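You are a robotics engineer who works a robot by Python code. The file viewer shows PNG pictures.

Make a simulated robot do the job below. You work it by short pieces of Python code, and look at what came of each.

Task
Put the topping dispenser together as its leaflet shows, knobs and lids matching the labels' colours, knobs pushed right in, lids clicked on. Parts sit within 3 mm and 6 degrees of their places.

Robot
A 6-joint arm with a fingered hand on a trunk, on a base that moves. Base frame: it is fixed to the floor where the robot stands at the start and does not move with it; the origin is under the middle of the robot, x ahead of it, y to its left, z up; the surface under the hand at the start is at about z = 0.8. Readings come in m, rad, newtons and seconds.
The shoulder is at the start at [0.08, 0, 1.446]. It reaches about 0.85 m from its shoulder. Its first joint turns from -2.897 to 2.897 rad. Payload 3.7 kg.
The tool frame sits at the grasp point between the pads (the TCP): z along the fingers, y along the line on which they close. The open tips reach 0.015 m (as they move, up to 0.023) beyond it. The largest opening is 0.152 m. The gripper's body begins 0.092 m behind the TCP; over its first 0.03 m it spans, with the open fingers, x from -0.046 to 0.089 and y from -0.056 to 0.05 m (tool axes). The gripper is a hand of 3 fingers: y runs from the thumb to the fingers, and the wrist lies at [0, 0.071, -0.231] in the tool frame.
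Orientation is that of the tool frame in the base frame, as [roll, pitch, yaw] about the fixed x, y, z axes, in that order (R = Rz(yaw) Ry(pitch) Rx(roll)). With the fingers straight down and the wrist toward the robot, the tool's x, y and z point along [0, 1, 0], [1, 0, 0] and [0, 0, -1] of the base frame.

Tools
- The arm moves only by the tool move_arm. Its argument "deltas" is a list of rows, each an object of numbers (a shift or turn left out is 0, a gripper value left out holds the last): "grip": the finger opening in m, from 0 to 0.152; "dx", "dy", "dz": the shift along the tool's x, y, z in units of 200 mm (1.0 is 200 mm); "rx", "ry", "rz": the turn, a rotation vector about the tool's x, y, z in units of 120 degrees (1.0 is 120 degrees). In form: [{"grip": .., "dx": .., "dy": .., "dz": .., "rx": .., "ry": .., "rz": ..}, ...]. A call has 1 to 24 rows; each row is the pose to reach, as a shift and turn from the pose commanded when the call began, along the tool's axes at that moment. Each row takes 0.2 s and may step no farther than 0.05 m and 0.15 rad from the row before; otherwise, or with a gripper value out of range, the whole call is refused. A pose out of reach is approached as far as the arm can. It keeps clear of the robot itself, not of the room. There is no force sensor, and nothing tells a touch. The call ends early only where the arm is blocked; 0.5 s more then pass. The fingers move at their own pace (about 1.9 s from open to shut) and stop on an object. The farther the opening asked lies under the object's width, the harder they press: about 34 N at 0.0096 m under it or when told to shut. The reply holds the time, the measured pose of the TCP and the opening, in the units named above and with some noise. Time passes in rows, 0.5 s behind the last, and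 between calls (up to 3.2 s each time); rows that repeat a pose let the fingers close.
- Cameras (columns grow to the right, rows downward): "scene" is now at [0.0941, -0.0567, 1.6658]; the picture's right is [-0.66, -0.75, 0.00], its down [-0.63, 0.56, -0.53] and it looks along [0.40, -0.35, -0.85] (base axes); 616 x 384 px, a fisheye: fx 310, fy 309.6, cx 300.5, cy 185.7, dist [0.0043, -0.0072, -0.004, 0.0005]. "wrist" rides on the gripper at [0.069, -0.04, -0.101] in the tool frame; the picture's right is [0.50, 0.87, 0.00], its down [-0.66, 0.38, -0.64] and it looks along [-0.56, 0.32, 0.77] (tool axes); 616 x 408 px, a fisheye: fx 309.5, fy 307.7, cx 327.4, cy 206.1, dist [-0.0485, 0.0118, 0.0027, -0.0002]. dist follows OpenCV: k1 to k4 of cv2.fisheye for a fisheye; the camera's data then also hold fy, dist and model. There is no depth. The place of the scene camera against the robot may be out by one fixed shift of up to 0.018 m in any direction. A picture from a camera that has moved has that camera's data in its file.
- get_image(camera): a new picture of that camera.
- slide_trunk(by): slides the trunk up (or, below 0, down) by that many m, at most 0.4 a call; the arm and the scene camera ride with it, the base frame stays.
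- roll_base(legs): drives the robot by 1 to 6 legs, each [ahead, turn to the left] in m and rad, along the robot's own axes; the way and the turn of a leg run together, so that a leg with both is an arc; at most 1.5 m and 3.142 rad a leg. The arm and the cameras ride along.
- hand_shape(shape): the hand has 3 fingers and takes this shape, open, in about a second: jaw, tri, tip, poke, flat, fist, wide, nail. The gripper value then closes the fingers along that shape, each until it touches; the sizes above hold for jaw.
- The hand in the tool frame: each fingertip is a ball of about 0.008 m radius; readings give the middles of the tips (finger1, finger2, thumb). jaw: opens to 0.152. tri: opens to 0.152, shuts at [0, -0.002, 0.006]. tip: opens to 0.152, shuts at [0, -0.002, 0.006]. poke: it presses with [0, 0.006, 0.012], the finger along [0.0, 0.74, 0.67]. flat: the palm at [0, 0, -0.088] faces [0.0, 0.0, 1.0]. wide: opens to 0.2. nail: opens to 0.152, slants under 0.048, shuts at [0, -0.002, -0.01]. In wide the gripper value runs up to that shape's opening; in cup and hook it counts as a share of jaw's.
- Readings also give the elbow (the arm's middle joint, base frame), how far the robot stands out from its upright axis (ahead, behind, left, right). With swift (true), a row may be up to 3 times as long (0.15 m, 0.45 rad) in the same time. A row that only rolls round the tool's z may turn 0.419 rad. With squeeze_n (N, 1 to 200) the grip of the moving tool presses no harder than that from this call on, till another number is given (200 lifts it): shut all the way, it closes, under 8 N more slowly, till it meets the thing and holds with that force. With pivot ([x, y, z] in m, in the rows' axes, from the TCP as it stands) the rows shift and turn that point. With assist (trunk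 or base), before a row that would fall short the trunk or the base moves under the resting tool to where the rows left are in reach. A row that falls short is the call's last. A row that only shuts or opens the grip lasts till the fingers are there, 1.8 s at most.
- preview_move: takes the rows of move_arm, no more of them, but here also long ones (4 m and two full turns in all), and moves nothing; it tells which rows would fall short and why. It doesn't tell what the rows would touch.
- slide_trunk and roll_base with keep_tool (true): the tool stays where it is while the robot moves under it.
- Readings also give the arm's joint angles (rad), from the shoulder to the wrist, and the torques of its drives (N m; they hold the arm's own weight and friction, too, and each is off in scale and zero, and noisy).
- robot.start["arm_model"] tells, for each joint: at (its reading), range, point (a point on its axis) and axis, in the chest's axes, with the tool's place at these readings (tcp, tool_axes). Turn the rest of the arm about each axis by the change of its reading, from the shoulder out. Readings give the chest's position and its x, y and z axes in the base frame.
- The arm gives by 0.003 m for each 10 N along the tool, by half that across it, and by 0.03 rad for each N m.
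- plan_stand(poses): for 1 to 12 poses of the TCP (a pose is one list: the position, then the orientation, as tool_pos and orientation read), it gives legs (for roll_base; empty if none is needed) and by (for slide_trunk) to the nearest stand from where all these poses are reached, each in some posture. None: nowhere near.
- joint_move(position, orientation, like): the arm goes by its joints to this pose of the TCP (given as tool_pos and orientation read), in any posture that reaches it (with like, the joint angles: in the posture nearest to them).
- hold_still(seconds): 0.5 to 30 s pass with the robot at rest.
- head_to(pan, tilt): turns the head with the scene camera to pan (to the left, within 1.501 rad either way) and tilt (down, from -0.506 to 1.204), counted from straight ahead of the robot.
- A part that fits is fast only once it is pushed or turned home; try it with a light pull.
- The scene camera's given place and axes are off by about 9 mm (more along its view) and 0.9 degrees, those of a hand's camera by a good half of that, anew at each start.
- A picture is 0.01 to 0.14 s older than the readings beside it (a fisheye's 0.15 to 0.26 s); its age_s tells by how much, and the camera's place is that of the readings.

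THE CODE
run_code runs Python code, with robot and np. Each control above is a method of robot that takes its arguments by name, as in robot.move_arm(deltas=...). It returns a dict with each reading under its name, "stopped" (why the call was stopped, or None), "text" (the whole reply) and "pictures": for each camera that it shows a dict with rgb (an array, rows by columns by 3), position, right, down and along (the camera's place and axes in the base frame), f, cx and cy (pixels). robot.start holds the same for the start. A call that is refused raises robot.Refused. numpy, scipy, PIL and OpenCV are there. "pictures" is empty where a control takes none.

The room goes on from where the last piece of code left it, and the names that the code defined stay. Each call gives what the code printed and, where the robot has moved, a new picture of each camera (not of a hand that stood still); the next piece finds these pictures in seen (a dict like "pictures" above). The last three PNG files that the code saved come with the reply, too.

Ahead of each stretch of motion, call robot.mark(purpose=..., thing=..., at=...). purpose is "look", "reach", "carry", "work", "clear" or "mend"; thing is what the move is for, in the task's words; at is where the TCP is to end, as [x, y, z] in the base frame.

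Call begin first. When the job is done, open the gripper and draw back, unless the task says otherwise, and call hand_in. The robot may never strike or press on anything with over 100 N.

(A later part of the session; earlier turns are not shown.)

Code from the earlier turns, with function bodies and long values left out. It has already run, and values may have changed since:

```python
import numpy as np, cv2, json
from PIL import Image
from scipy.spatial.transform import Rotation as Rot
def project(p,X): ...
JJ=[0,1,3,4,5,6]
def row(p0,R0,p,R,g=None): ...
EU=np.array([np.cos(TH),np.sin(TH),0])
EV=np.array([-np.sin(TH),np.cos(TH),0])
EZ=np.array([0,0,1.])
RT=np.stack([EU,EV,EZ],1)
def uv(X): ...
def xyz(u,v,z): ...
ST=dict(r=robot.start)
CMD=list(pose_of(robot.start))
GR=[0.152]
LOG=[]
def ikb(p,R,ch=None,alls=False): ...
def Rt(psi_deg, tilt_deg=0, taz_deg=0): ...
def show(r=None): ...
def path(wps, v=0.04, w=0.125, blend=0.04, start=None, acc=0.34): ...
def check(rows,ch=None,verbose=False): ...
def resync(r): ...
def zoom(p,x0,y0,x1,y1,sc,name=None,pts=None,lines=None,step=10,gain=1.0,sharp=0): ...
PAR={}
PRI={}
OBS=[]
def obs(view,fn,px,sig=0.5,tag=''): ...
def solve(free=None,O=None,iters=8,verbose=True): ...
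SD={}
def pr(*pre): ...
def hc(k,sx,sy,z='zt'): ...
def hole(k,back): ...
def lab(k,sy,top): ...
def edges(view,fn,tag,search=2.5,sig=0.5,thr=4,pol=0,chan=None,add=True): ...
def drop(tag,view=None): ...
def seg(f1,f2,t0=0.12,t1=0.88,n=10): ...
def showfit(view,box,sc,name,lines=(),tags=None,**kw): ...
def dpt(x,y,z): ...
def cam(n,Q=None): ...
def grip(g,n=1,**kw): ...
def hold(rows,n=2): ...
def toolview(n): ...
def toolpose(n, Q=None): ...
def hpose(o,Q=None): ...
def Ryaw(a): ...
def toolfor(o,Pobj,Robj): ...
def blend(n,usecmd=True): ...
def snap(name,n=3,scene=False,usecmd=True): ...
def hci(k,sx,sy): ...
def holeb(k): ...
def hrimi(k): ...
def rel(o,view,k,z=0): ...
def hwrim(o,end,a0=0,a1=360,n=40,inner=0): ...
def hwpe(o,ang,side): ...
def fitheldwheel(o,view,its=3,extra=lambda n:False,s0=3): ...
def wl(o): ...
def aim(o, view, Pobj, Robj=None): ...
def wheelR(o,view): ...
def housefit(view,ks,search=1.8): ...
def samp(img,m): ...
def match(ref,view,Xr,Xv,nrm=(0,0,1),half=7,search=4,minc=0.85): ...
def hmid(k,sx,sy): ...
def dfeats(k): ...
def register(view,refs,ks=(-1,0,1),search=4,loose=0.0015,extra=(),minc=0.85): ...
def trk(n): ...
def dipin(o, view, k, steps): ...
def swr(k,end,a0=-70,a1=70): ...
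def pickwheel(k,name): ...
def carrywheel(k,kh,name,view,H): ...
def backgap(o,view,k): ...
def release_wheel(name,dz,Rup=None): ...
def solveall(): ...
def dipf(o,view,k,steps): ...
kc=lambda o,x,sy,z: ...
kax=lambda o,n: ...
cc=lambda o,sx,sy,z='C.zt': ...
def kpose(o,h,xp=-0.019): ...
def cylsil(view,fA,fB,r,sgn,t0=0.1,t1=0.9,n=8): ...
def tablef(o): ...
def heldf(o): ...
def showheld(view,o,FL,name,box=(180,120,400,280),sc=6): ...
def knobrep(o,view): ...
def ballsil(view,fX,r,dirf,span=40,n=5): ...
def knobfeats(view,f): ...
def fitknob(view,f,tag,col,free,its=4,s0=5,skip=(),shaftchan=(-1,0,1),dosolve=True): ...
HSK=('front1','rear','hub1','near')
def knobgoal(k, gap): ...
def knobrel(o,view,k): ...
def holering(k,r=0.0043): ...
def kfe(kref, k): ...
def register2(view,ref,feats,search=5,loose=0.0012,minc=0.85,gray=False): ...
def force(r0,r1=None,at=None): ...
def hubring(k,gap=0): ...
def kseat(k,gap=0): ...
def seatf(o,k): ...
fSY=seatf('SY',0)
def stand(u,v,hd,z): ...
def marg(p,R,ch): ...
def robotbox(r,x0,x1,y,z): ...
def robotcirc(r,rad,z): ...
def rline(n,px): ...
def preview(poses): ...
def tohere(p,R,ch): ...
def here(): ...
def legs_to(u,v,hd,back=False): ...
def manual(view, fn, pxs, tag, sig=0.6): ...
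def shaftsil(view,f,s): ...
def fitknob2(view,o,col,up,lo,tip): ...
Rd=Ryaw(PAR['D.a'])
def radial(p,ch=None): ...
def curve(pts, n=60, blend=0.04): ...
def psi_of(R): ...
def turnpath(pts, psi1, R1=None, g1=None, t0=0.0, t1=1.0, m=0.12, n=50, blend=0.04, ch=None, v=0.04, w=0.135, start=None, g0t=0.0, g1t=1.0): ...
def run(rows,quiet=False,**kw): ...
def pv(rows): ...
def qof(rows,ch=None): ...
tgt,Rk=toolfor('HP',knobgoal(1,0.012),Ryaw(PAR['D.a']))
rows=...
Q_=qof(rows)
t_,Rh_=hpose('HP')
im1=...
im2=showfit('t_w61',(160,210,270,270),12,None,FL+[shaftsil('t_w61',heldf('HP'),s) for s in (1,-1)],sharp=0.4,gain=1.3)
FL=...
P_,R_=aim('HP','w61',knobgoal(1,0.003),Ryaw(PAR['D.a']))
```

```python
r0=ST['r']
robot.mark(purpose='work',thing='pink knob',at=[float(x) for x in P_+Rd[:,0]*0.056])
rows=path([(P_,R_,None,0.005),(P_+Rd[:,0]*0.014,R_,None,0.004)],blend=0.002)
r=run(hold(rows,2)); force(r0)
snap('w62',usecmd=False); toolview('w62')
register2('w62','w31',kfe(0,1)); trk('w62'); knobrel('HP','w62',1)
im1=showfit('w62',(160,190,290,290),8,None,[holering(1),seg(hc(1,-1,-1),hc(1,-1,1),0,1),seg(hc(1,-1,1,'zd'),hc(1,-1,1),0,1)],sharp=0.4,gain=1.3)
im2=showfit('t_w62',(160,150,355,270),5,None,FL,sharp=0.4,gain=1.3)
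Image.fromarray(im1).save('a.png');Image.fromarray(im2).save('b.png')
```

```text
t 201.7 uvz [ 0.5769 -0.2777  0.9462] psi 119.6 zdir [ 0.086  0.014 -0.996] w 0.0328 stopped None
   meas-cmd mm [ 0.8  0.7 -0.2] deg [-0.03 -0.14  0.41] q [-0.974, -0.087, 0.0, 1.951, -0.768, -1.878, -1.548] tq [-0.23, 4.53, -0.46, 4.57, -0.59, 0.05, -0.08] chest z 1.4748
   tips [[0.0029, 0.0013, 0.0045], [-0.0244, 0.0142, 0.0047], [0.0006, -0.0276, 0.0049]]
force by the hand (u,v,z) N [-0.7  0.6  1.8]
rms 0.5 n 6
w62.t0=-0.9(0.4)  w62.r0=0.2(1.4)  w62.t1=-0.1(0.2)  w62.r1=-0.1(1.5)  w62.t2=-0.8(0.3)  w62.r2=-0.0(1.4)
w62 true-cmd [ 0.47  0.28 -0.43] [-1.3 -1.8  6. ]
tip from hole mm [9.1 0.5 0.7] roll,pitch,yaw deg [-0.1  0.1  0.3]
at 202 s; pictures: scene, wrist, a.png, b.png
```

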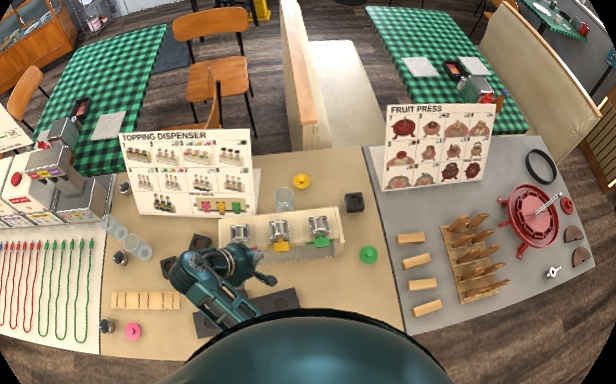

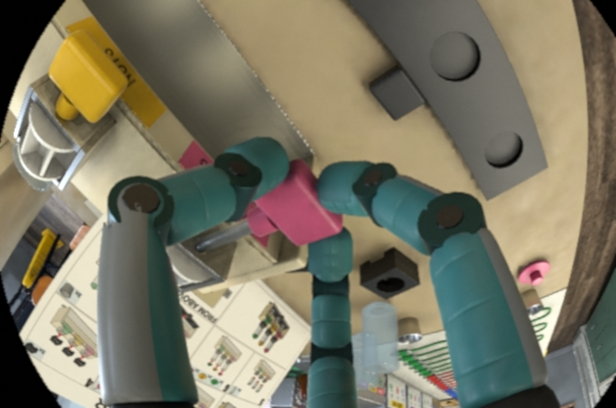

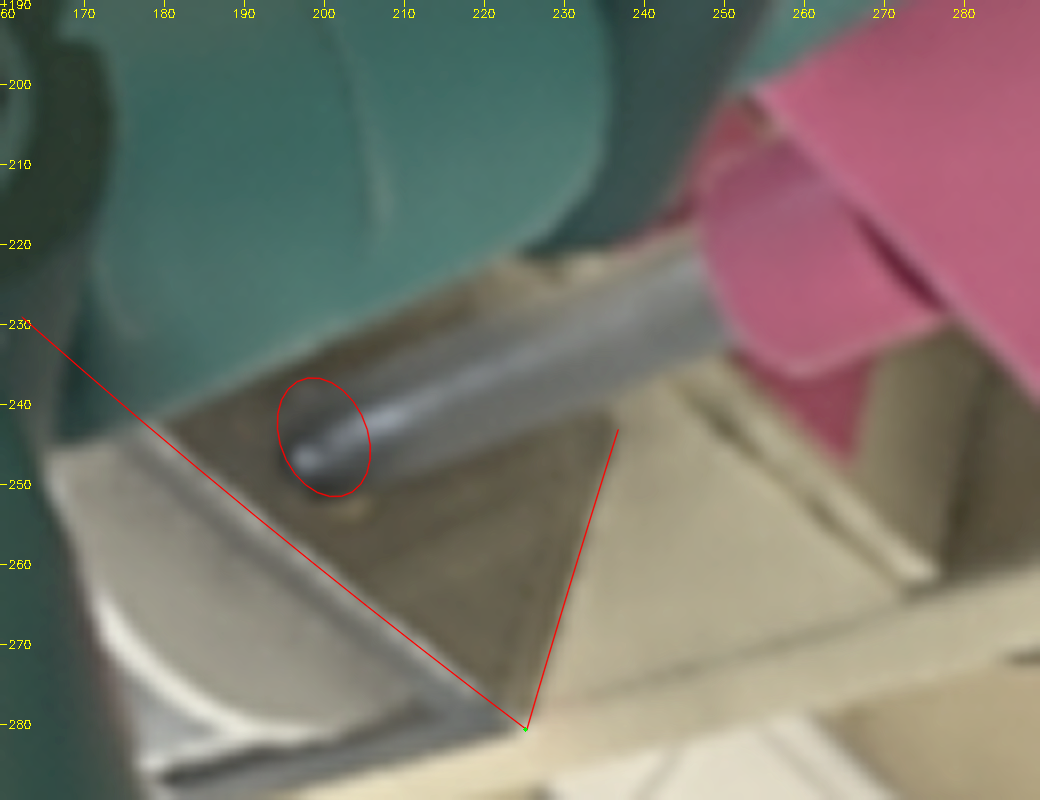

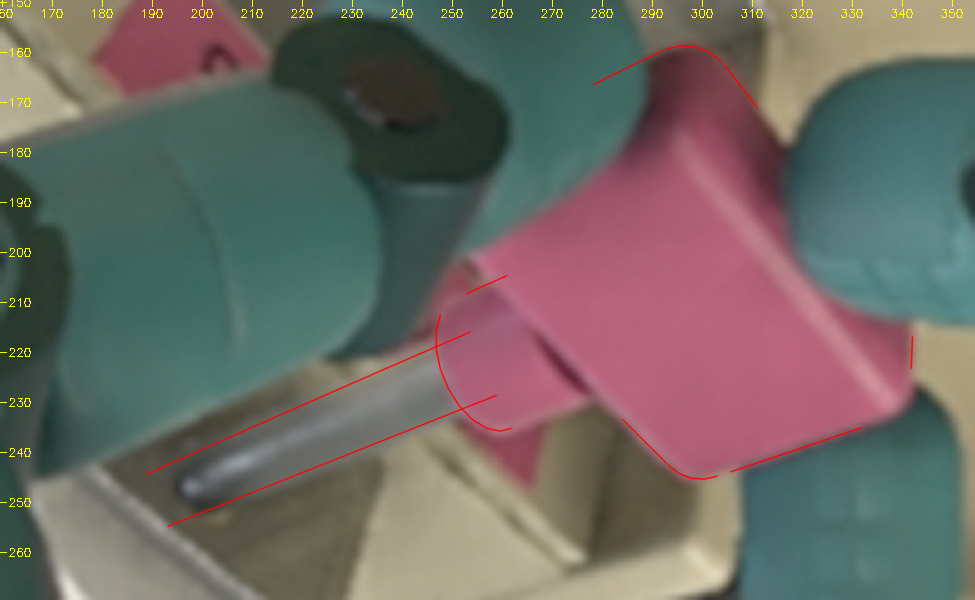

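```python
r0=ST['r']
rows=path([(CMD[0]+Rd[:,0]*0.037-EZ*0.0003-EV*0.0003,None,None,0.008),(CMD[0]+Rd[:,0]*0.047-EZ*0.0003-EV*0.0003,None,None,0.004)],blend=0.003)
r=run(hold(rows,2)); force(r0)
snap('w63',usecmd=False); toolview('w63')
register2('w63','w55',kfe(-1,1)[:0]+[(hc(-1,-1,1),hc(1,-1,1),EU)]); trk('w63')
FL=fitknob('t_w63',heldf('HP'),'HP','P',lambda n:n.startswith('HP.'),3,s0=3,skip=HSK+('tip','sh1','sh2')); knobrep('HP','w63'); knobrel('HP','w63',1)
im1=showfit('w63',(180,150,355,300),7,'a.png',[holering(1),holering(1,0.0067),seg(hc(1,-1,-1),hc(1,-1,1),0,1),seg(hc(1,-1,1,'zd'),hc(1,-1,1),0,1)],sharp=0.4,gain=1.3)
```

```text
t 204.2 uvz [ 0.6193 -0.2787  0.9464] psi 119.6 zdir [ 0.08   0.011 -0.997] w 0.0335 stopped None
   meas-cmd mm [-3.8  0.3  0.3] deg [-0.23  0.21  0.35] q [-0.869, 0.014, 0.0, 1.838, -0.754, -1.806, -1.621] tq [1.29, 9.14, -0.62, 5.25, -1.37, 1.52, 0.49] chest z 1.475
   tips [[0.0029, 0.0013, 0.0045], [-0.0235, 0.0136, 0.0051], [0.0001, -0.0274, 0.004]]
force by the hand (u,v,z) N [ 7.6  0.  -0.3]
rms 0.09 n 2
w63.t0=0.1(0.9)  w63.r0=-0.0(1.5)  w63.t1=-0.7(0.5)  w63.r1=0.0(1.5)  w63.t2=-0.4(0.7)  w63.r2=-0.1(1.5)
w63 true-cmd [-3.02  0.28  0.23] [-3.4  3.9  6.1]
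rms 0.9 n 42
HP tool t [-24.  -14.1   4.6] rot deg [-0.3  4.4  0.1] sd [0.3 0.1 0.3 9.8 7.6 4.8] axis uvz [ 1.    -0.003  0.004] origin [ 0.6482 -0.2791  0.9439] tip [ 0.7116 -0.2793  0.9442]
tip from hole mm [51.9  0.3  1.8] roll,pitch,yaw deg [ 0.2 -0.2  0.3]
at 204 s; pictures: scene, wrist, a.png
```

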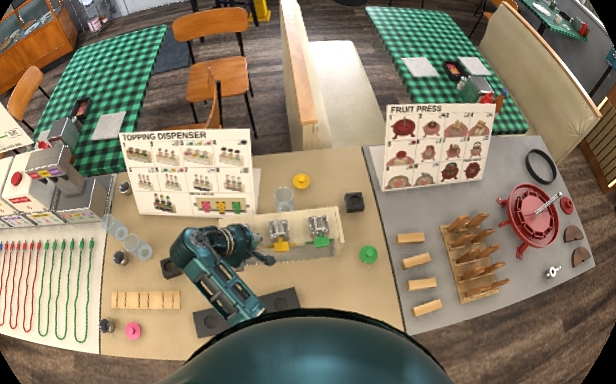

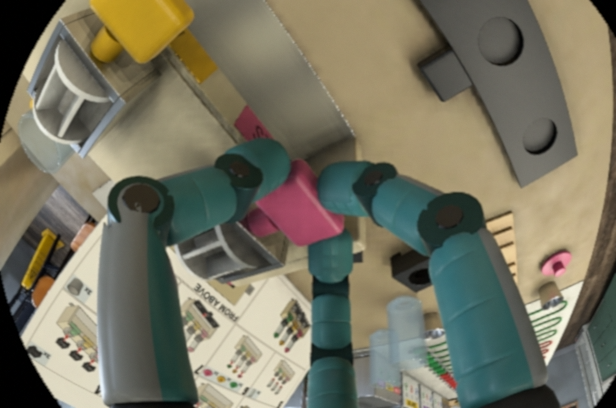

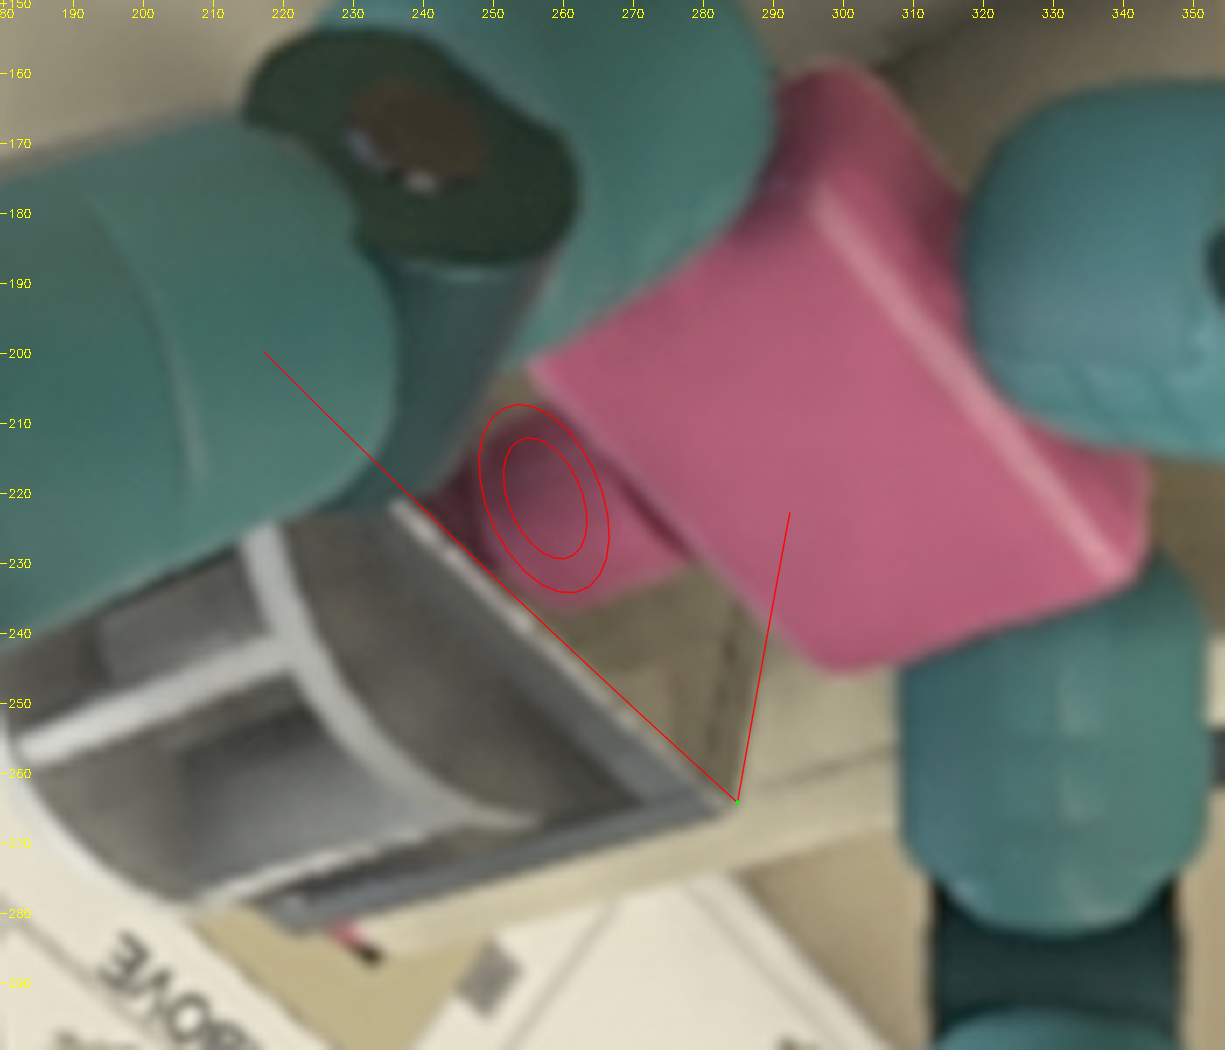

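```python
p0=CMD[0].copy()
robot.mark(purpose='clear',thing='pink knob',at=[float(x) for x in CMD[0]+EZ*0.035])
r=run([(p0-Rd[:,0]*0.002,CMD[1],0.062)]); 
rr=[round(float(np.hypot(*t[:2])),4) for t in r['fingertips']]; print(rr)
if min(rr)<0.036: r=grip(0.062,1)
Ry=Ryaw(PAR['D.a'])@Ryaw(0).T@Rt(120,4,0)
py=dpt(-PAR['D.ha']-PAR['K.hl']-0.0225,0,0.9622)
rows1=path([(p0+EZ*0.036-EU*0.006,None,None,0.016)])
rows2=path([(py+EZ*0.02+EV*0.02,Ry,0.018),(py+EZ*0.007,Ry,0.016,0.012)],start=rows1[-1],blend=0.01)
check(rows1+rows2); pv(rows1+rows2)
r=run(hold(rows1,1))
snap('w64',usecmd=False); register2('w64','w56',[(f(-1),f(1),n_) for f,n_ in [(lambda k:hc(k,-1,1),EU),(lambda k:hc(k,1,1),EZ),(lambda k:hc(k,-1,1,'zd'),EU)]])
fSP=seatf('SP',1)
FL=fitknob('w64',fSP,'SP','P',lambda n:n.startswith('SP.'),4,s0=4,skip=('sh1','sh2','tip','hubend','hub1')); pr('SP.')
showfit('w64',(180,90,400,320),5,'a.png',FL,tags=['SP'],sharp=0.4,gain=1.2)
```

```text
t 204.9 uvz [ 0.6209 -0.2784  0.9457] psi 119.6 zdir [ 0.082  0.012 -0.997] w 0.0363 stopped None
   meas-cmd mm [-0.2  0.6 -0.4] deg [-0.17  0.11  0.41] q [-0.869, 0.014, 0.0, 1.843, -0.756, -1.806, -1.62] tq [0.87, 7.66, -0.24, 4.2, -0.81, 0.71, 0.16] chest z 1.4753
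   tips [[0.0053, 0.0033, 0.0048], [-0.0257, 0.0153, 0.0043], [0.0005, -0.0293, 0.0043]]
[0.0062, 0.0299, 0.0293]
t 205.8 uvz [ 0.6233 -0.2774  0.9462] psi 119.5 zdir [ 0.085  0.012 -0.996] w 0.0638 stopped None
   meas-cmd mm [2.2 1.6 0.1] deg [-0.13 -0.07  0.35] q [-0.871, 0.014, 0.0, 1.843, -0.757, -1.805, -1.618] tq [0.08, 5.62, -0.34, 4.39, -0.58, 0.14, -0.07] chest z 1.4757
   tips [[0.0338, 0.0201, 0.0058], [-0.0348, 0.0203, 0.0066], [0.001, -0.04, 0.0064]]
rows 13 min margin 0.10 max joint step 0.11 lowest elbow 1.13 end q [-0.53 -0.09  2.04 -0.7  -1.67 -1.94]
preview: every row is in reach
fingertips at the last pose, as now bent (base frame): [[0.45, -0.538, 0.961], [0.517, -0.522, 0.965], [0.496, -0.589, 0.965]]
t 207.2 uvz [ 0.6183 -0.2784  0.9829] psi 119.5 zdir [ 0.086  0.013 -0.996] w 0.0628 stopped None
   meas-cmd mm [1.1 0.6 0.8] deg [-0.11 -0.12  0.35] q [-0.874, 0.028, 0.0, 1.965, -0.787, -1.906, -1.716] tq [-0.11, 5.28, -0.54, 4.78, -0.48, 0.12, -0.12] chest z 1.4757
   tips [[0.0338, 0.0201, 0.0058], [-0.0345, 0.0195, 0.0064], [0.0001, -0.0388, 0.0062]]
rms 0.74 n 4
w64.t0=-0.6(0.7)  w64.r0=-0.0(1.5)  w64.t1=-0.4(0.4)  w64.r1=0.2(1.5)  w64.t2=-1.7(0.7)  w64.r2=0.2(1.5)
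rms 0.6 n 57
SP.gap=1.4(0.1)  SP.roll=-12.8(9.7)  SP.pitch=-3.6(10.9)  SP.yaw=7.6(4.5)  SP.dy=0.1(0.2)  SP.dz=0.1(0.3)
at 207 s; pictures: scene, wrist, a.png
```

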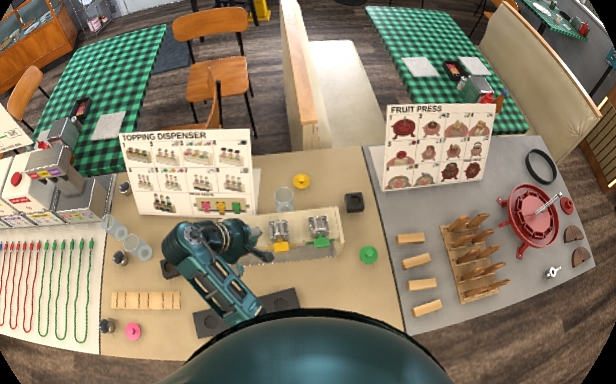

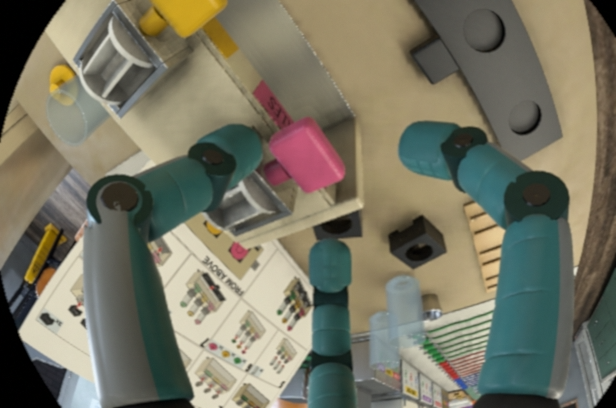

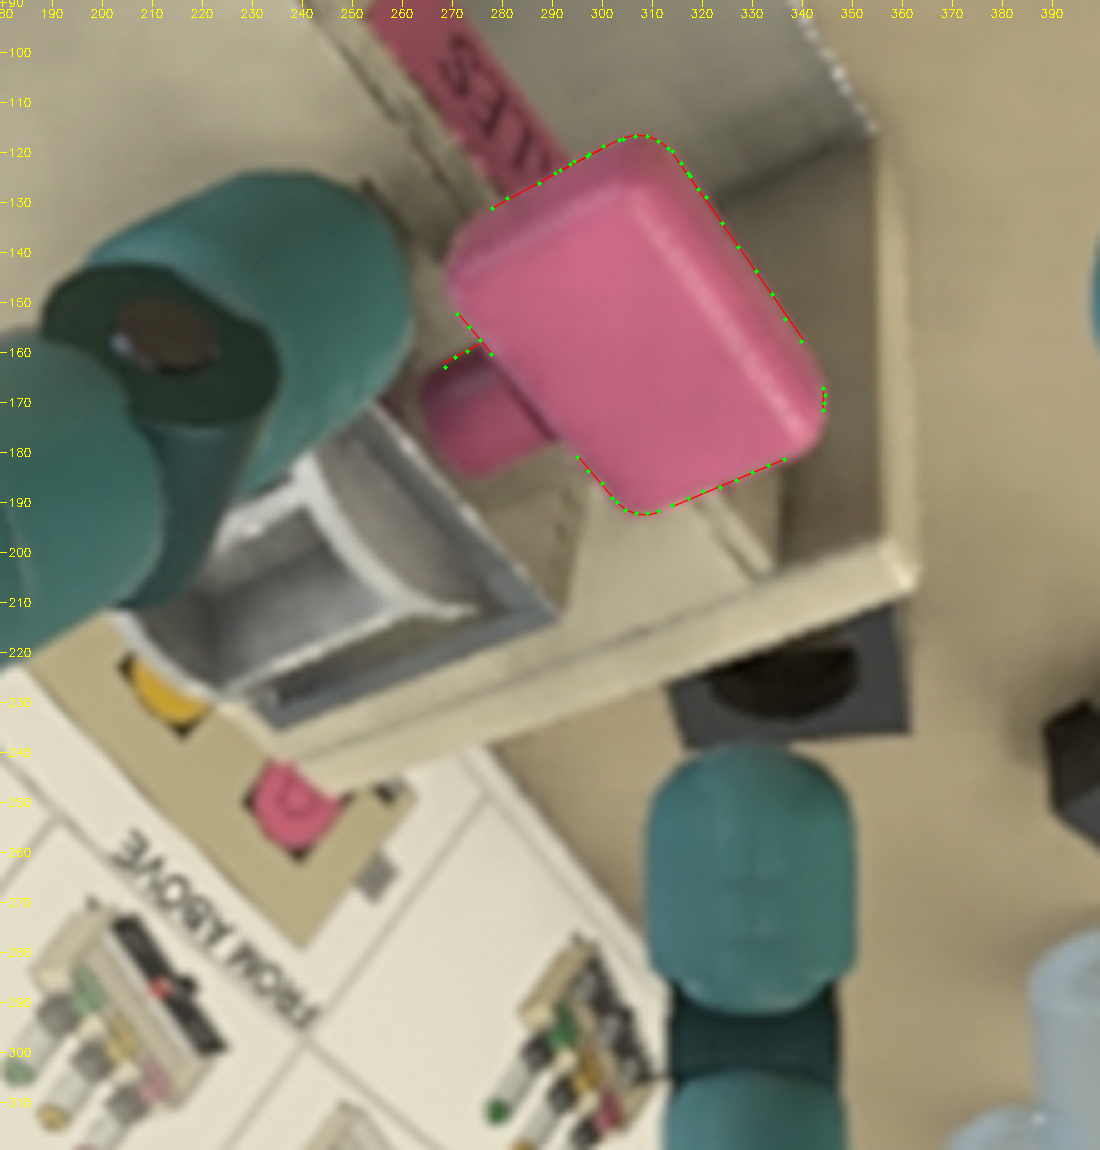

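```python
robot.mark(purpose='reach',thing='yellow knob',at=[float(x) for x in py])
r=run(hold(rows2,2))
snap('w65',usecmd=False)
FLY=fitknob('w65',fSY,'SY','Y',lambda n:n.startswith('w65.'),3,s0=4,skip=('sh1','sh2','tip','hubend','hub1','near','near1','far','front1','front2')); trk('w65')
P_,R_=toolpose('w65'); print('true-py',(P_-py)@RT*1000,'rot',np.degrees(Rot.from_matrix(R_@Ry.T).as_rotvec())@RT)
for t_ in r['fingertips']: print(np.round(((P_+R_@np.array(t_))-dpt(-PAR['D.ha']-PAR['K.hl'],0,0))@Rd*1000,1))
showfit('w65',(200,120,420,300),5,'a.png',FLY,tags=['SY'],sharp=0.4,gain=1.2)
```

```text
t 209.1 uvz [ 0.6265 -0.3829  0.9695] psi 119.7 zdir [ 0.072  0.    -0.997] w 0.0174 stopped None
   meas-cmd mm [1.3 1.  0.3] deg [ 0.04 -0.15  0.23] q [-0.534, -0.091, 0.0, 2.044, -0.705, -1.674, -1.937] tq [0.05, 4.4, -0.24, 4.29, -0.63, 0.28, -0.06] chest z 1.4757
   tips [[0.0116, 0.007, 0.0042], [-0.0113, 0.0059, 0.0038], [-0.0002, -0.0139, 0.0044]]
rms 0.72 n 21
w65 true-cmd [1.3  1.02 1.24] [ 0.9 -3.4  3.5]
true-py [1.30430348 1.02343894 8.2422895 ] rot [ 0.05430378 -0.19400482  0.19812029]
[-34.4   1.3 965.3]
[-14.1  11.8 967.2]
[-13.7 -10.9 966.6]
at 209 s; pictures: scene, wrist, a.png
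```

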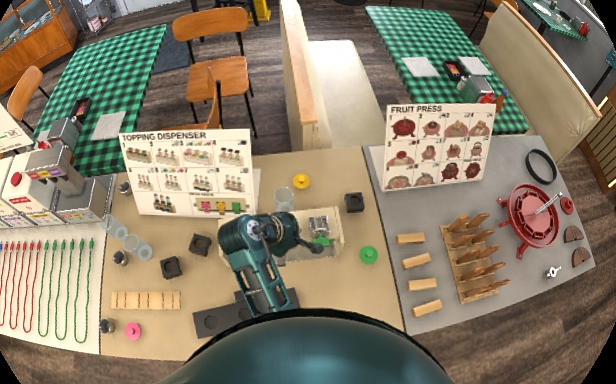

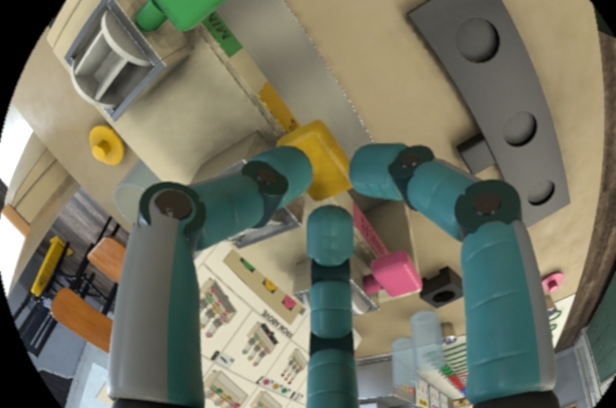

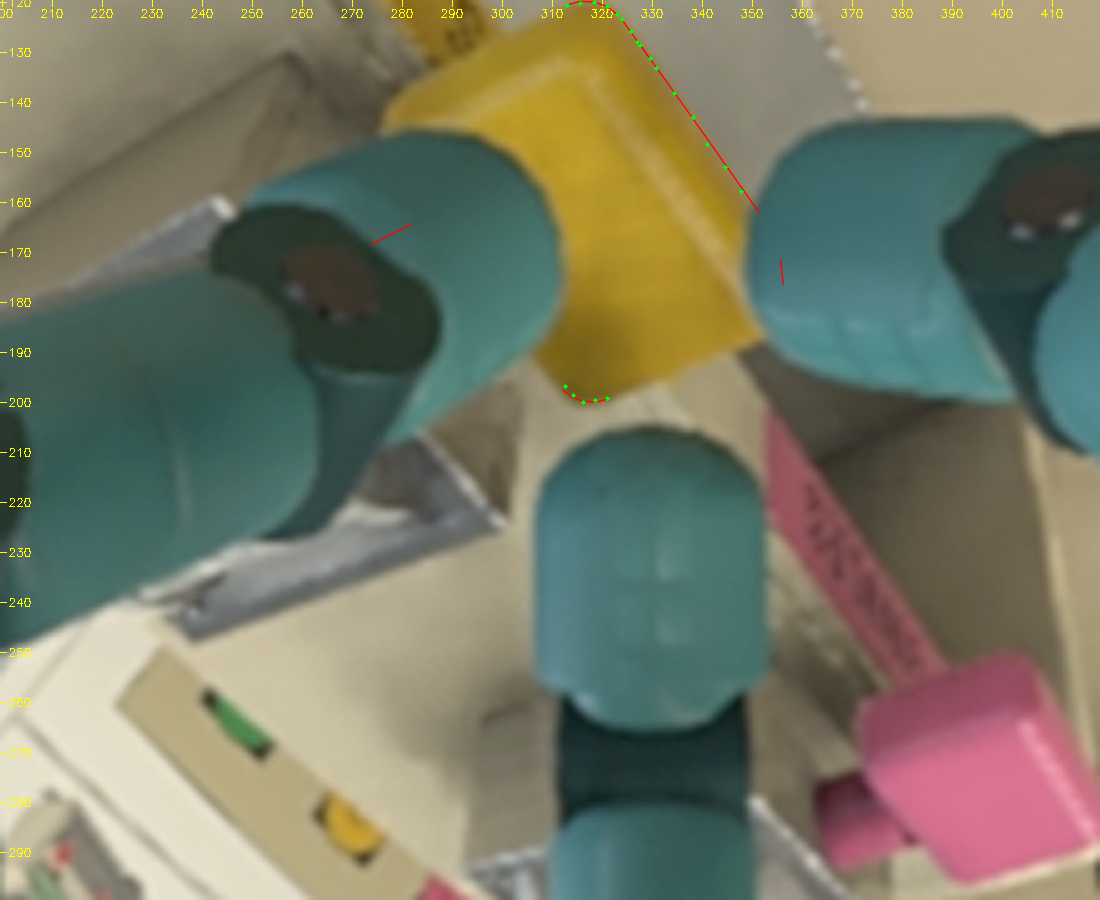

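```python
r0=ST['r']; p0=CMD[0].copy()
robot.mark(purpose='work',thing='yellow knob',at=[float(x) for x in p0-EZ*0.012])
r=run(hold(path([(p0-EZ*0.012-EV*0.0004,None,None,0.004)]),2)); force(r0)
snap('w66',usecmd=False)
P_,R_=toolpose('w66')
for t_ in r['fingertips']: print(np.round(((P_+R_@np.array(t_))-dpt(-PAR['D.ha']-PAR['K.hl'],0,0))@Rd*1000,1))
showfit('w66',(200,120,420,300),5,'a.png',knobfeats('w66',fSY).values(),tags=['SY'],sharp=0.4,gain=1.2)
```

```text
t 211.1 uvz [ 0.6263 -0.3831  0.9609] psi 119.5 zdir [ 0.076 -0.    -0.997] w 0.016 stopped None
   meas-cmd mm [1.2 1.1 3.7] deg [ 0.03 -0.35  0.05] q [-0.534, -0.096, 0.0, 2.012, -0.705, -1.642, -1.911] tq [0.23, 2.35, -0.06, 2.52, 0.06, 0.19, 0.02] chest z 1.4756
   tips [[0.0145, 0.0083, 0.0062], [-0.0132, 0.0076, 0.0057], [0.0, -0.0155, 0.0053]]
force by the hand (u,v,z) N [ 0.9  0.7 -7.5]
[-36.7   1.4 953.6]
[-12.4  14.6 956. ]
[-12.3 -12.  956.4]
at 211 s; pictures: scene, wrist, a.png
```

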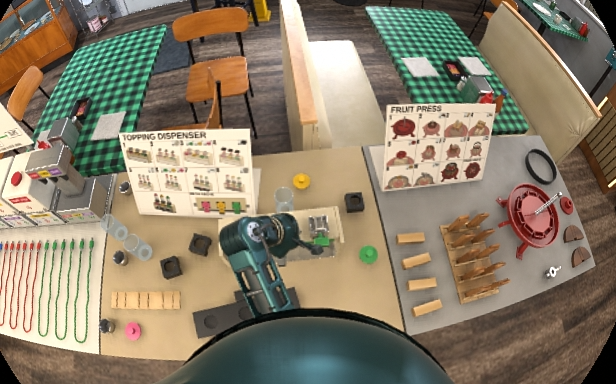

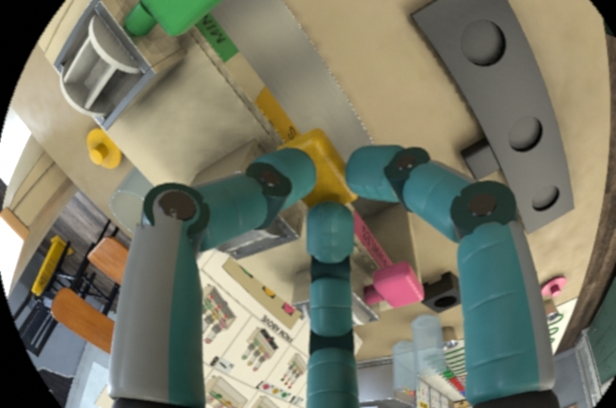

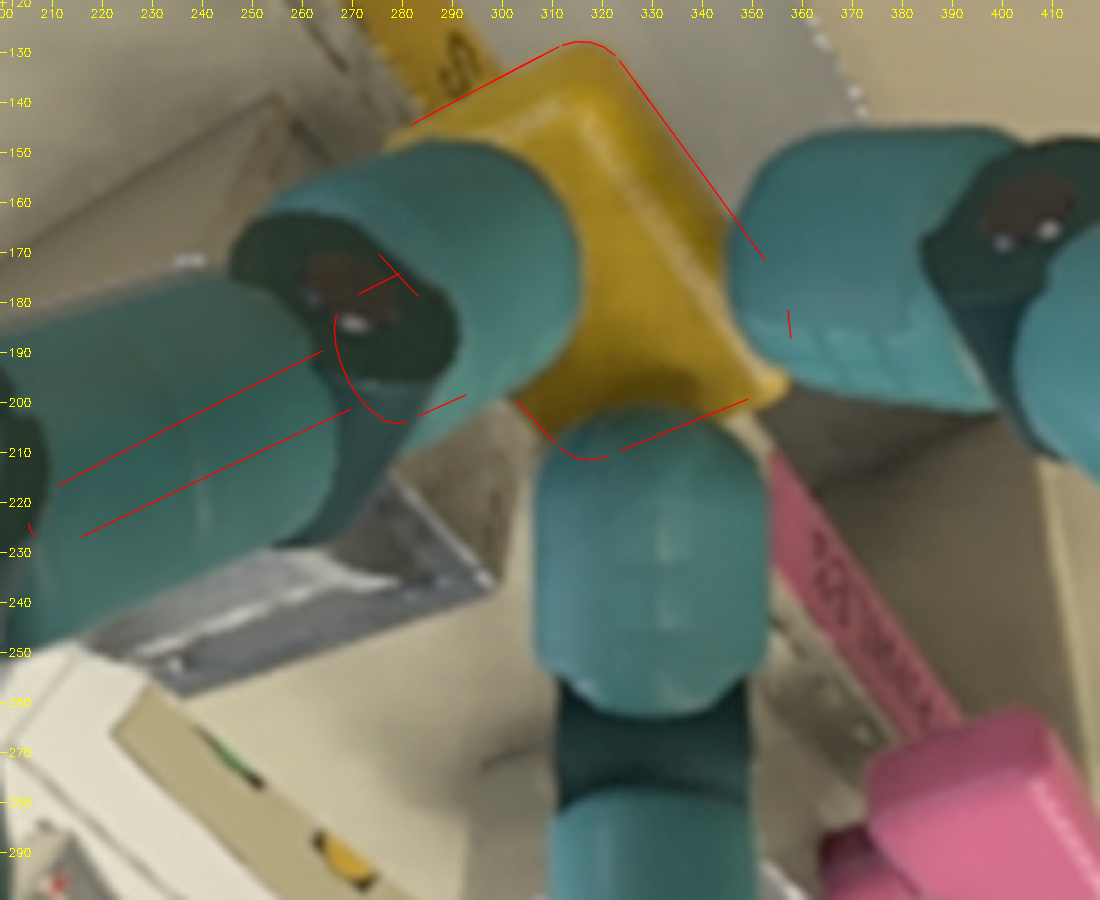

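```python
robot.mark(purpose='clear',thing='yellow knob',at=[float(x) for x in CMD[0]+EZ*0.04])
rows=path([(CMD[0]+EZ*0.015,None,0.016,0.01),(CMD[0]+EZ*0.042+EV*0.004,None,0.066,0.015)],blend=0.005); check(rows)
r=run(hold(rows,2))
snap('w67',usecmd=False); register2('w67','w56',[(f(-1),f(0),n_) for f,n_ in [(lambda k:hc(k,-1,1),EU),(lambda k:hc(k,1,1),EZ),(lambda k:hc(k,-1,1,'zd'),EU)]])
drop('SY'); FL=fitknob('w67',fSY,'SY','Y',lambda n:n.startswith('SY.'),4,s0=4,skip=('sh1','sh2','tip','hubend','hub1')); pr('SY.')
showfit('w67',(180,90,400,320),5,'a.png',FL,tags=['SY'],sharp=0.4,gain=1.2)
```

```text
rows 7 min margin 0.24 max joint step 0.04 lowest elbow 1.13 end q [-0.54 -0.06  2.13 -0.72 -1.77 -2.01]
t 213.1 uvz [ 0.6261 -0.3787  0.9995] psi 119.7 zdir [ 0.074  0.004 -0.997] w 0.0654 stopped None
   meas-cmd mm [1.  1.6 0.3] deg [ 0.23 -0.24  0.18] q [-0.548, -0.059, 0.0, 2.131, -0.721, -1.772, -2.005] tq [0.52, 5.09, -0.87, 4.25, -0.46, 0.28, -0.08] chest z 1.4747
   tips [[0.036, 0.0208, 0.0057], [-0.0355, 0.0208, 0.0063], [0.0, -0.0416, 0.0066]]
rms 0.69 n 4
w67.t0=-0.2(0.7)  w67.r0=0.0(1.5)  w67.t1=-0.4(0.4)  w67.r1=0.3(1.5)  w67.t2=-1.4(0.8)  w67.r2=0.1(1.5)
rms 0.75 n 58
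SY.gap=0.2(0.1)  SY.roll=-111.2(11.9)  SY.pitch=-45.9(11.0)  SY.yaw=-2.7(3.8)  SY.dy=0.2(0.2)  SY.dz=-1.0(0.3)
at 213 s; pictures: scene, wrist, a.png
```

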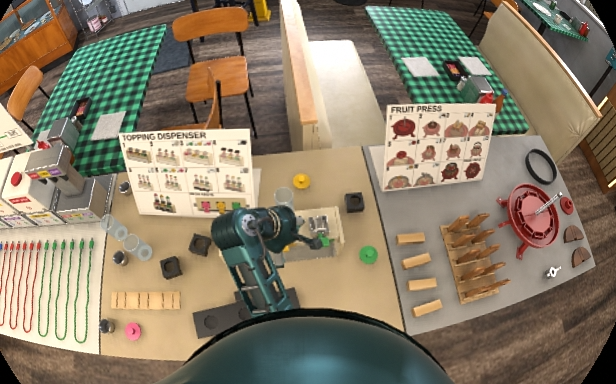

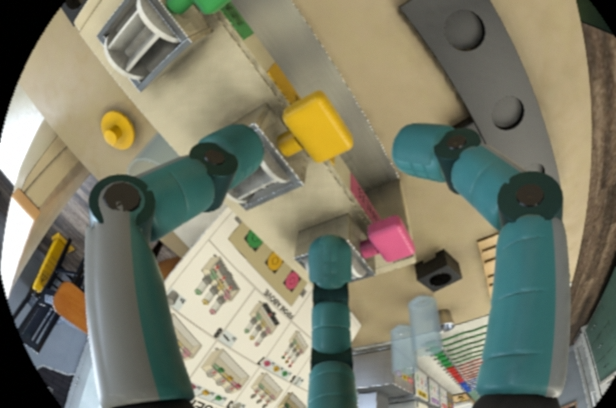

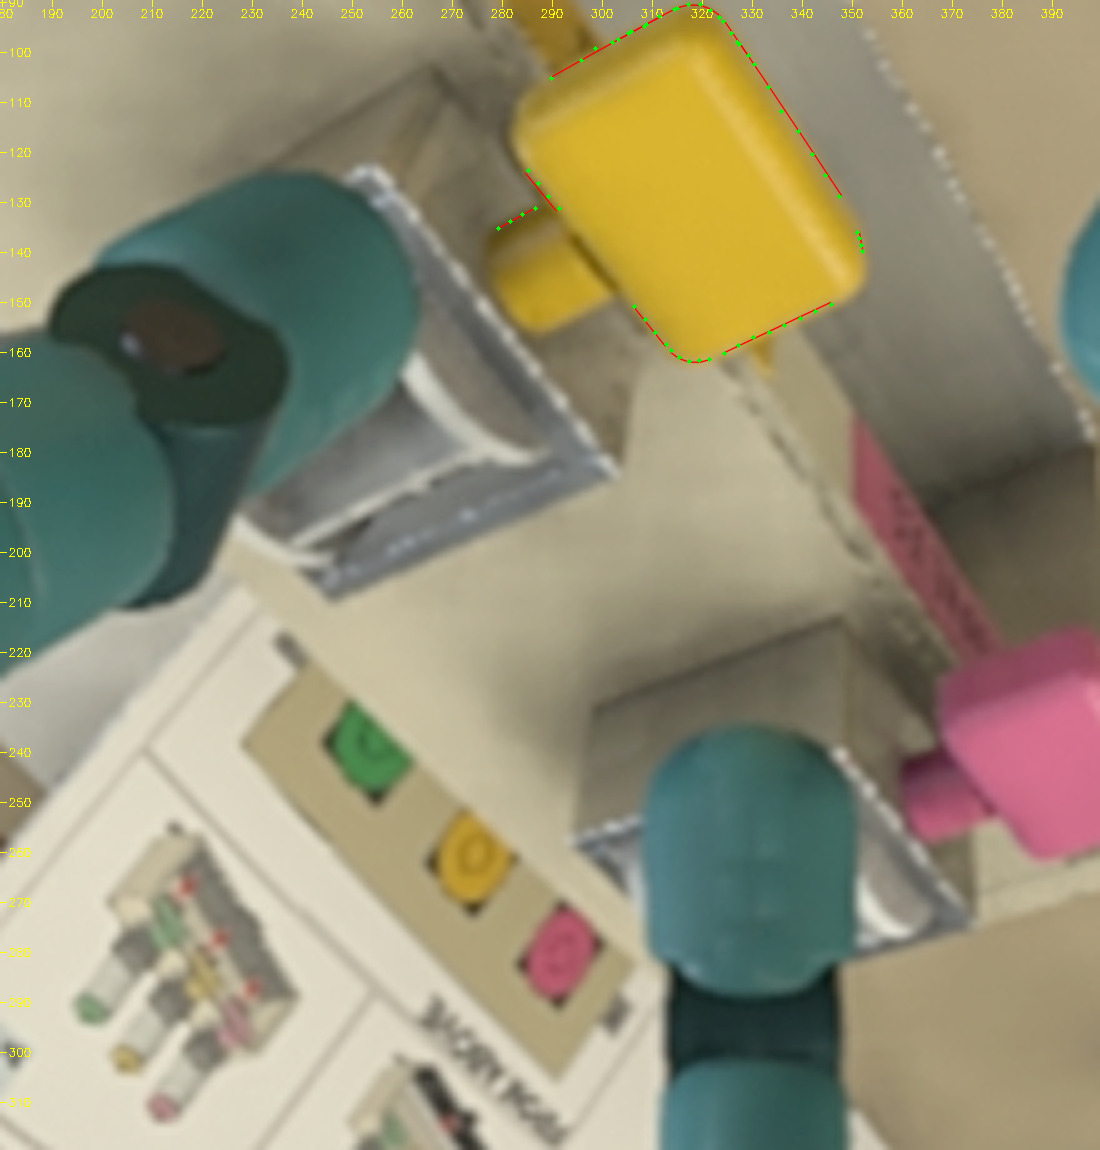

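```python
def seatfit(view,o,k,col,skip=('sh1','sh2','tip','hubend','hub1','hub2'),box=None,name=None,free=None):
    f=seatf(o,k); PRI[o+'.dy']=(0,0.0012); PRI[o+'.dz']=(-0.0005,0.0012)
    FL=fitknob(view,f,o,col,lambda n:n.startswith(o+'.'),4,s0=4,skip=skip)
    print(view,o,'gap %.1f roll %.1f(%.1f) pitch %.1f yaw %.1f dy %.1f dz %.1f'%(PAR[o+'.gap']*1e3,np.degrees(PAR[o+'.roll']),np.degrees(SD[o+'.roll']),np.degrees(PAR[o+'.pitch']),np.degrees(PAR[o+'.yaw']),PAR[o+'.dy']*1e3,PAR[o+'.dz']*1e3))
    c=project(cam(view),f(PAR,-0.01,0.,0.)).astype(int); x0=int(np.clip(c[0]-50,0,516)); y0=int(np.clip(c[1]-50,0,308))
    return showfit(view,(x0,y0,x0+100,y0+100),6,None,FL,tags=[o],sharp=0.4)
ims=[seatfit('w67','SYa',0,'Y'),seatfit('w67','SPa',1,'P'),seatfit('w65','SPb',1,'P'),seatfit('w56','SYb',0,'Y')]
Image.fromarray(np.vstack([np.hstack(ims[:2]),np.hstack(ims[2:])])).save('a.png')
def kbox(f):
    out=[]
    for sz in (-1,1):
        out.append(f(PAR,np.array([-0.0041,-0.0215,-0.0215,-0.0041,-0.0041]),np.array([-1,-1,1,1,-1])*0.0147,sz*0.0074))
    return out
f0=kseat(0)
ims=[zoom(cam(v_),10,0,170,160,4,None,lines=kbox(f0)+[seg(hc(0,-1,-1),hc(0,-1,1),0,1)(PAR),seg(lab(0,-1,1),lab(0,1,1),0,1)(PAR)],sharp=0.4) for v_ in ('w61','w62')]
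Image.fromarray(np.hstack(ims)).save('b.png')
```

```text
rms 0.51 n 54
w67 SYa gap -0.2 roll -3.6(0.9) pitch -0.7 yaw 0.3 dy 0.9 dz -3.2
rms 0.7 n 55
w67 SPa gap -0.1 roll -1.2(0.6) pitch -1.4 yaw -0.3 dy 1.4 dz -2.2
rms 0.76 n 54
w65 SPb gap 0.8 roll -1.7(0.5) pitch -1.3 yaw 0.3 dy 0.8 dz -0.0
rms 0.56 n 55
w56 SYb gap 0.4 roll -4.0(0.5) pitch -0.9 yaw 0.0 dy 0.9 dz -1.9
at 213 s; pictures: a.png, b.png
```

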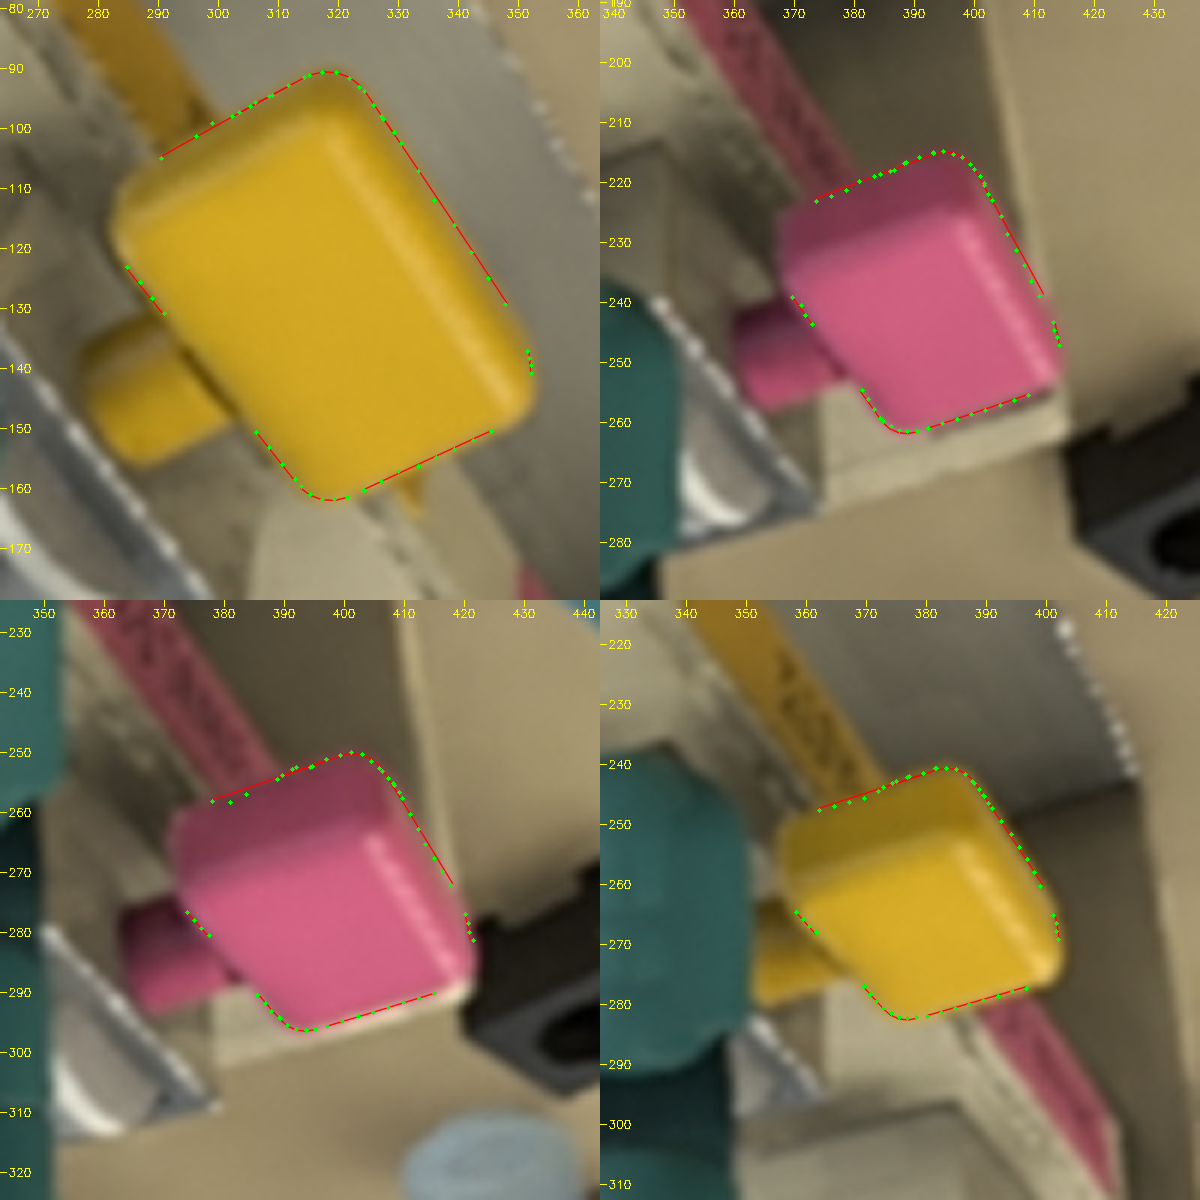

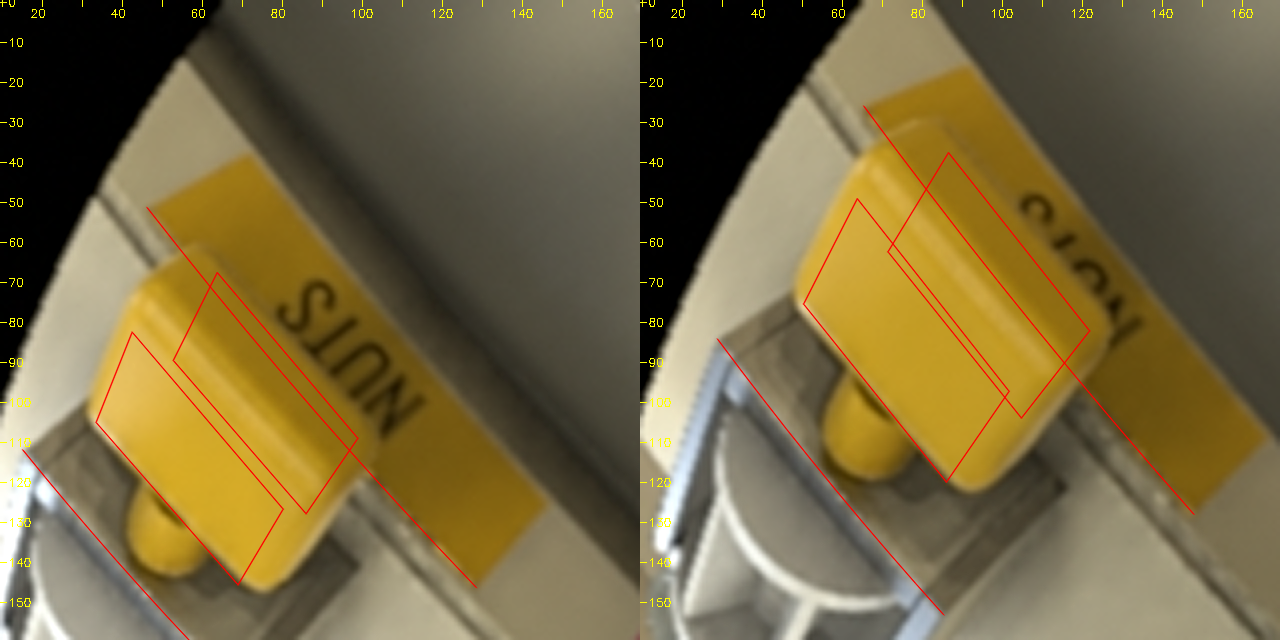

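```python
from scipy.spatial import ConvexHull
def hullfeats(view,f):
    C=cam(view); rb=lambda Q:Q['K.rb']
    Ps=[(lambda Q,sx=sx,sy=sy,sz=sz:f(Q,-Q['K.rb'] if sx>0 else -Q['K.wl']+Q['K.rb'],sy*(Q['K.wb']-Q['K.rb']),sz*(Q['K.wt']-Q['K.rb']))) for sx in (-1,1) for sy in (-1,1) for sz in (-1,1)]
    q=np.array([project(C,p(PAR)) for p in Ps]); hv=ConvexHull(q).vertices; cen=lambda Q:f(Q,-Q['K.wl']/2,0.,0.); out=[]
    for i,j in zip(hv,np.roll(hv,-1)):
        n=int(np.clip(np.linalg.norm(q[i]-q[j])/3,3,12))
        out.append(cylsil(view,Ps[i],Ps[j],rb,(lambda Q,i=i,j=j:(Ps[i](Q)+Ps[j](Q))/2-cen(Q)),0.0,1.0,n))
    return out
def hullfit(view,o,k,chan=None,thr=4,bias=True):
    f=seatf(o,k); PRI[o+'.dy']=(0,0.0012); PRI[o+'.dz']=(-0.0005,0.0012); drop(o)
    for s in (3,2,2):
        drop(o,view); FL=hullfeats(view,f)
        for fn in FL: edges(view,fn,o,search=s,chan=chan,thr=thr,sig=0.35)
        solve(lambda n:n.startswith(o+'.'),[x for x in OBS if x['tag']==o],verbose=False)
    print(view,o,'gap %.1f roll %.1f(%.1f) pitch %.1f yaw %.1f dy %.1f dz %.1f'%(PAR[o+'.gap']*1e3,np.degrees(PAR[o+'.roll']),np.degrees(SD[o+'.roll']),np.degrees(PAR[o+'.pitch']),np.degrees(PAR[o+'.yaw']),PAR[o+'.dy']*1e3,PAR[o+'.dz']*1e3))
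    c=project(cam(view),f(PAR,-0.01,0.,0.)).astype(int); x0=int(np.clip(c[0]-55,0,506)); y0=int(np.clip(c[1]-55,0,298))
    return showfit(view,(x0,y0,x0+110,y0+110),5,None,FL,tags=[o],sharp=0.4)
ims=[hullfit('w61','SYc',0),hullfit('w62','SYd',0),hullfit('w67','SYa',0),hullfit('w56','SYb',0),hullfit('w67','SPa',1),hullfit('w64','SPb',1)]
Image.fromarray(np.vstack([np.hstack(ims[:3]),np.hstack(ims[3:])])).save('a.png')
```

```text
w61 SYc gap 0.6 roll -3.6(0.5) pitch -0.4 yaw 0.0 dy 0.1 dz -0.3
w62 SYd gap 0.8 roll -3.5(0.5) pitch -0.2 yaw 0.2 dy -0.0 dz -0.2
w67 SYa gap 0.1 roll -3.6(1.1) pitch -0.5 yaw -0.1 dy 0.1 dz -1.7
w56 SYb gap 1.0 roll -3.6(0.5) pitch -0.5 yaw 0.2 dy -1.3 dz -0.3
w67 SPa gap 0.7 roll 4.3(0.7) pitch -0.4 yaw 0.9 dy 0.2 dz -0.2
w64 SPb gap 2.0 roll -1.6(0.7) pitch 1.4 yaw -0.2 dy -1.0 dz 0.9
at 213 s; pictures: a.png
```

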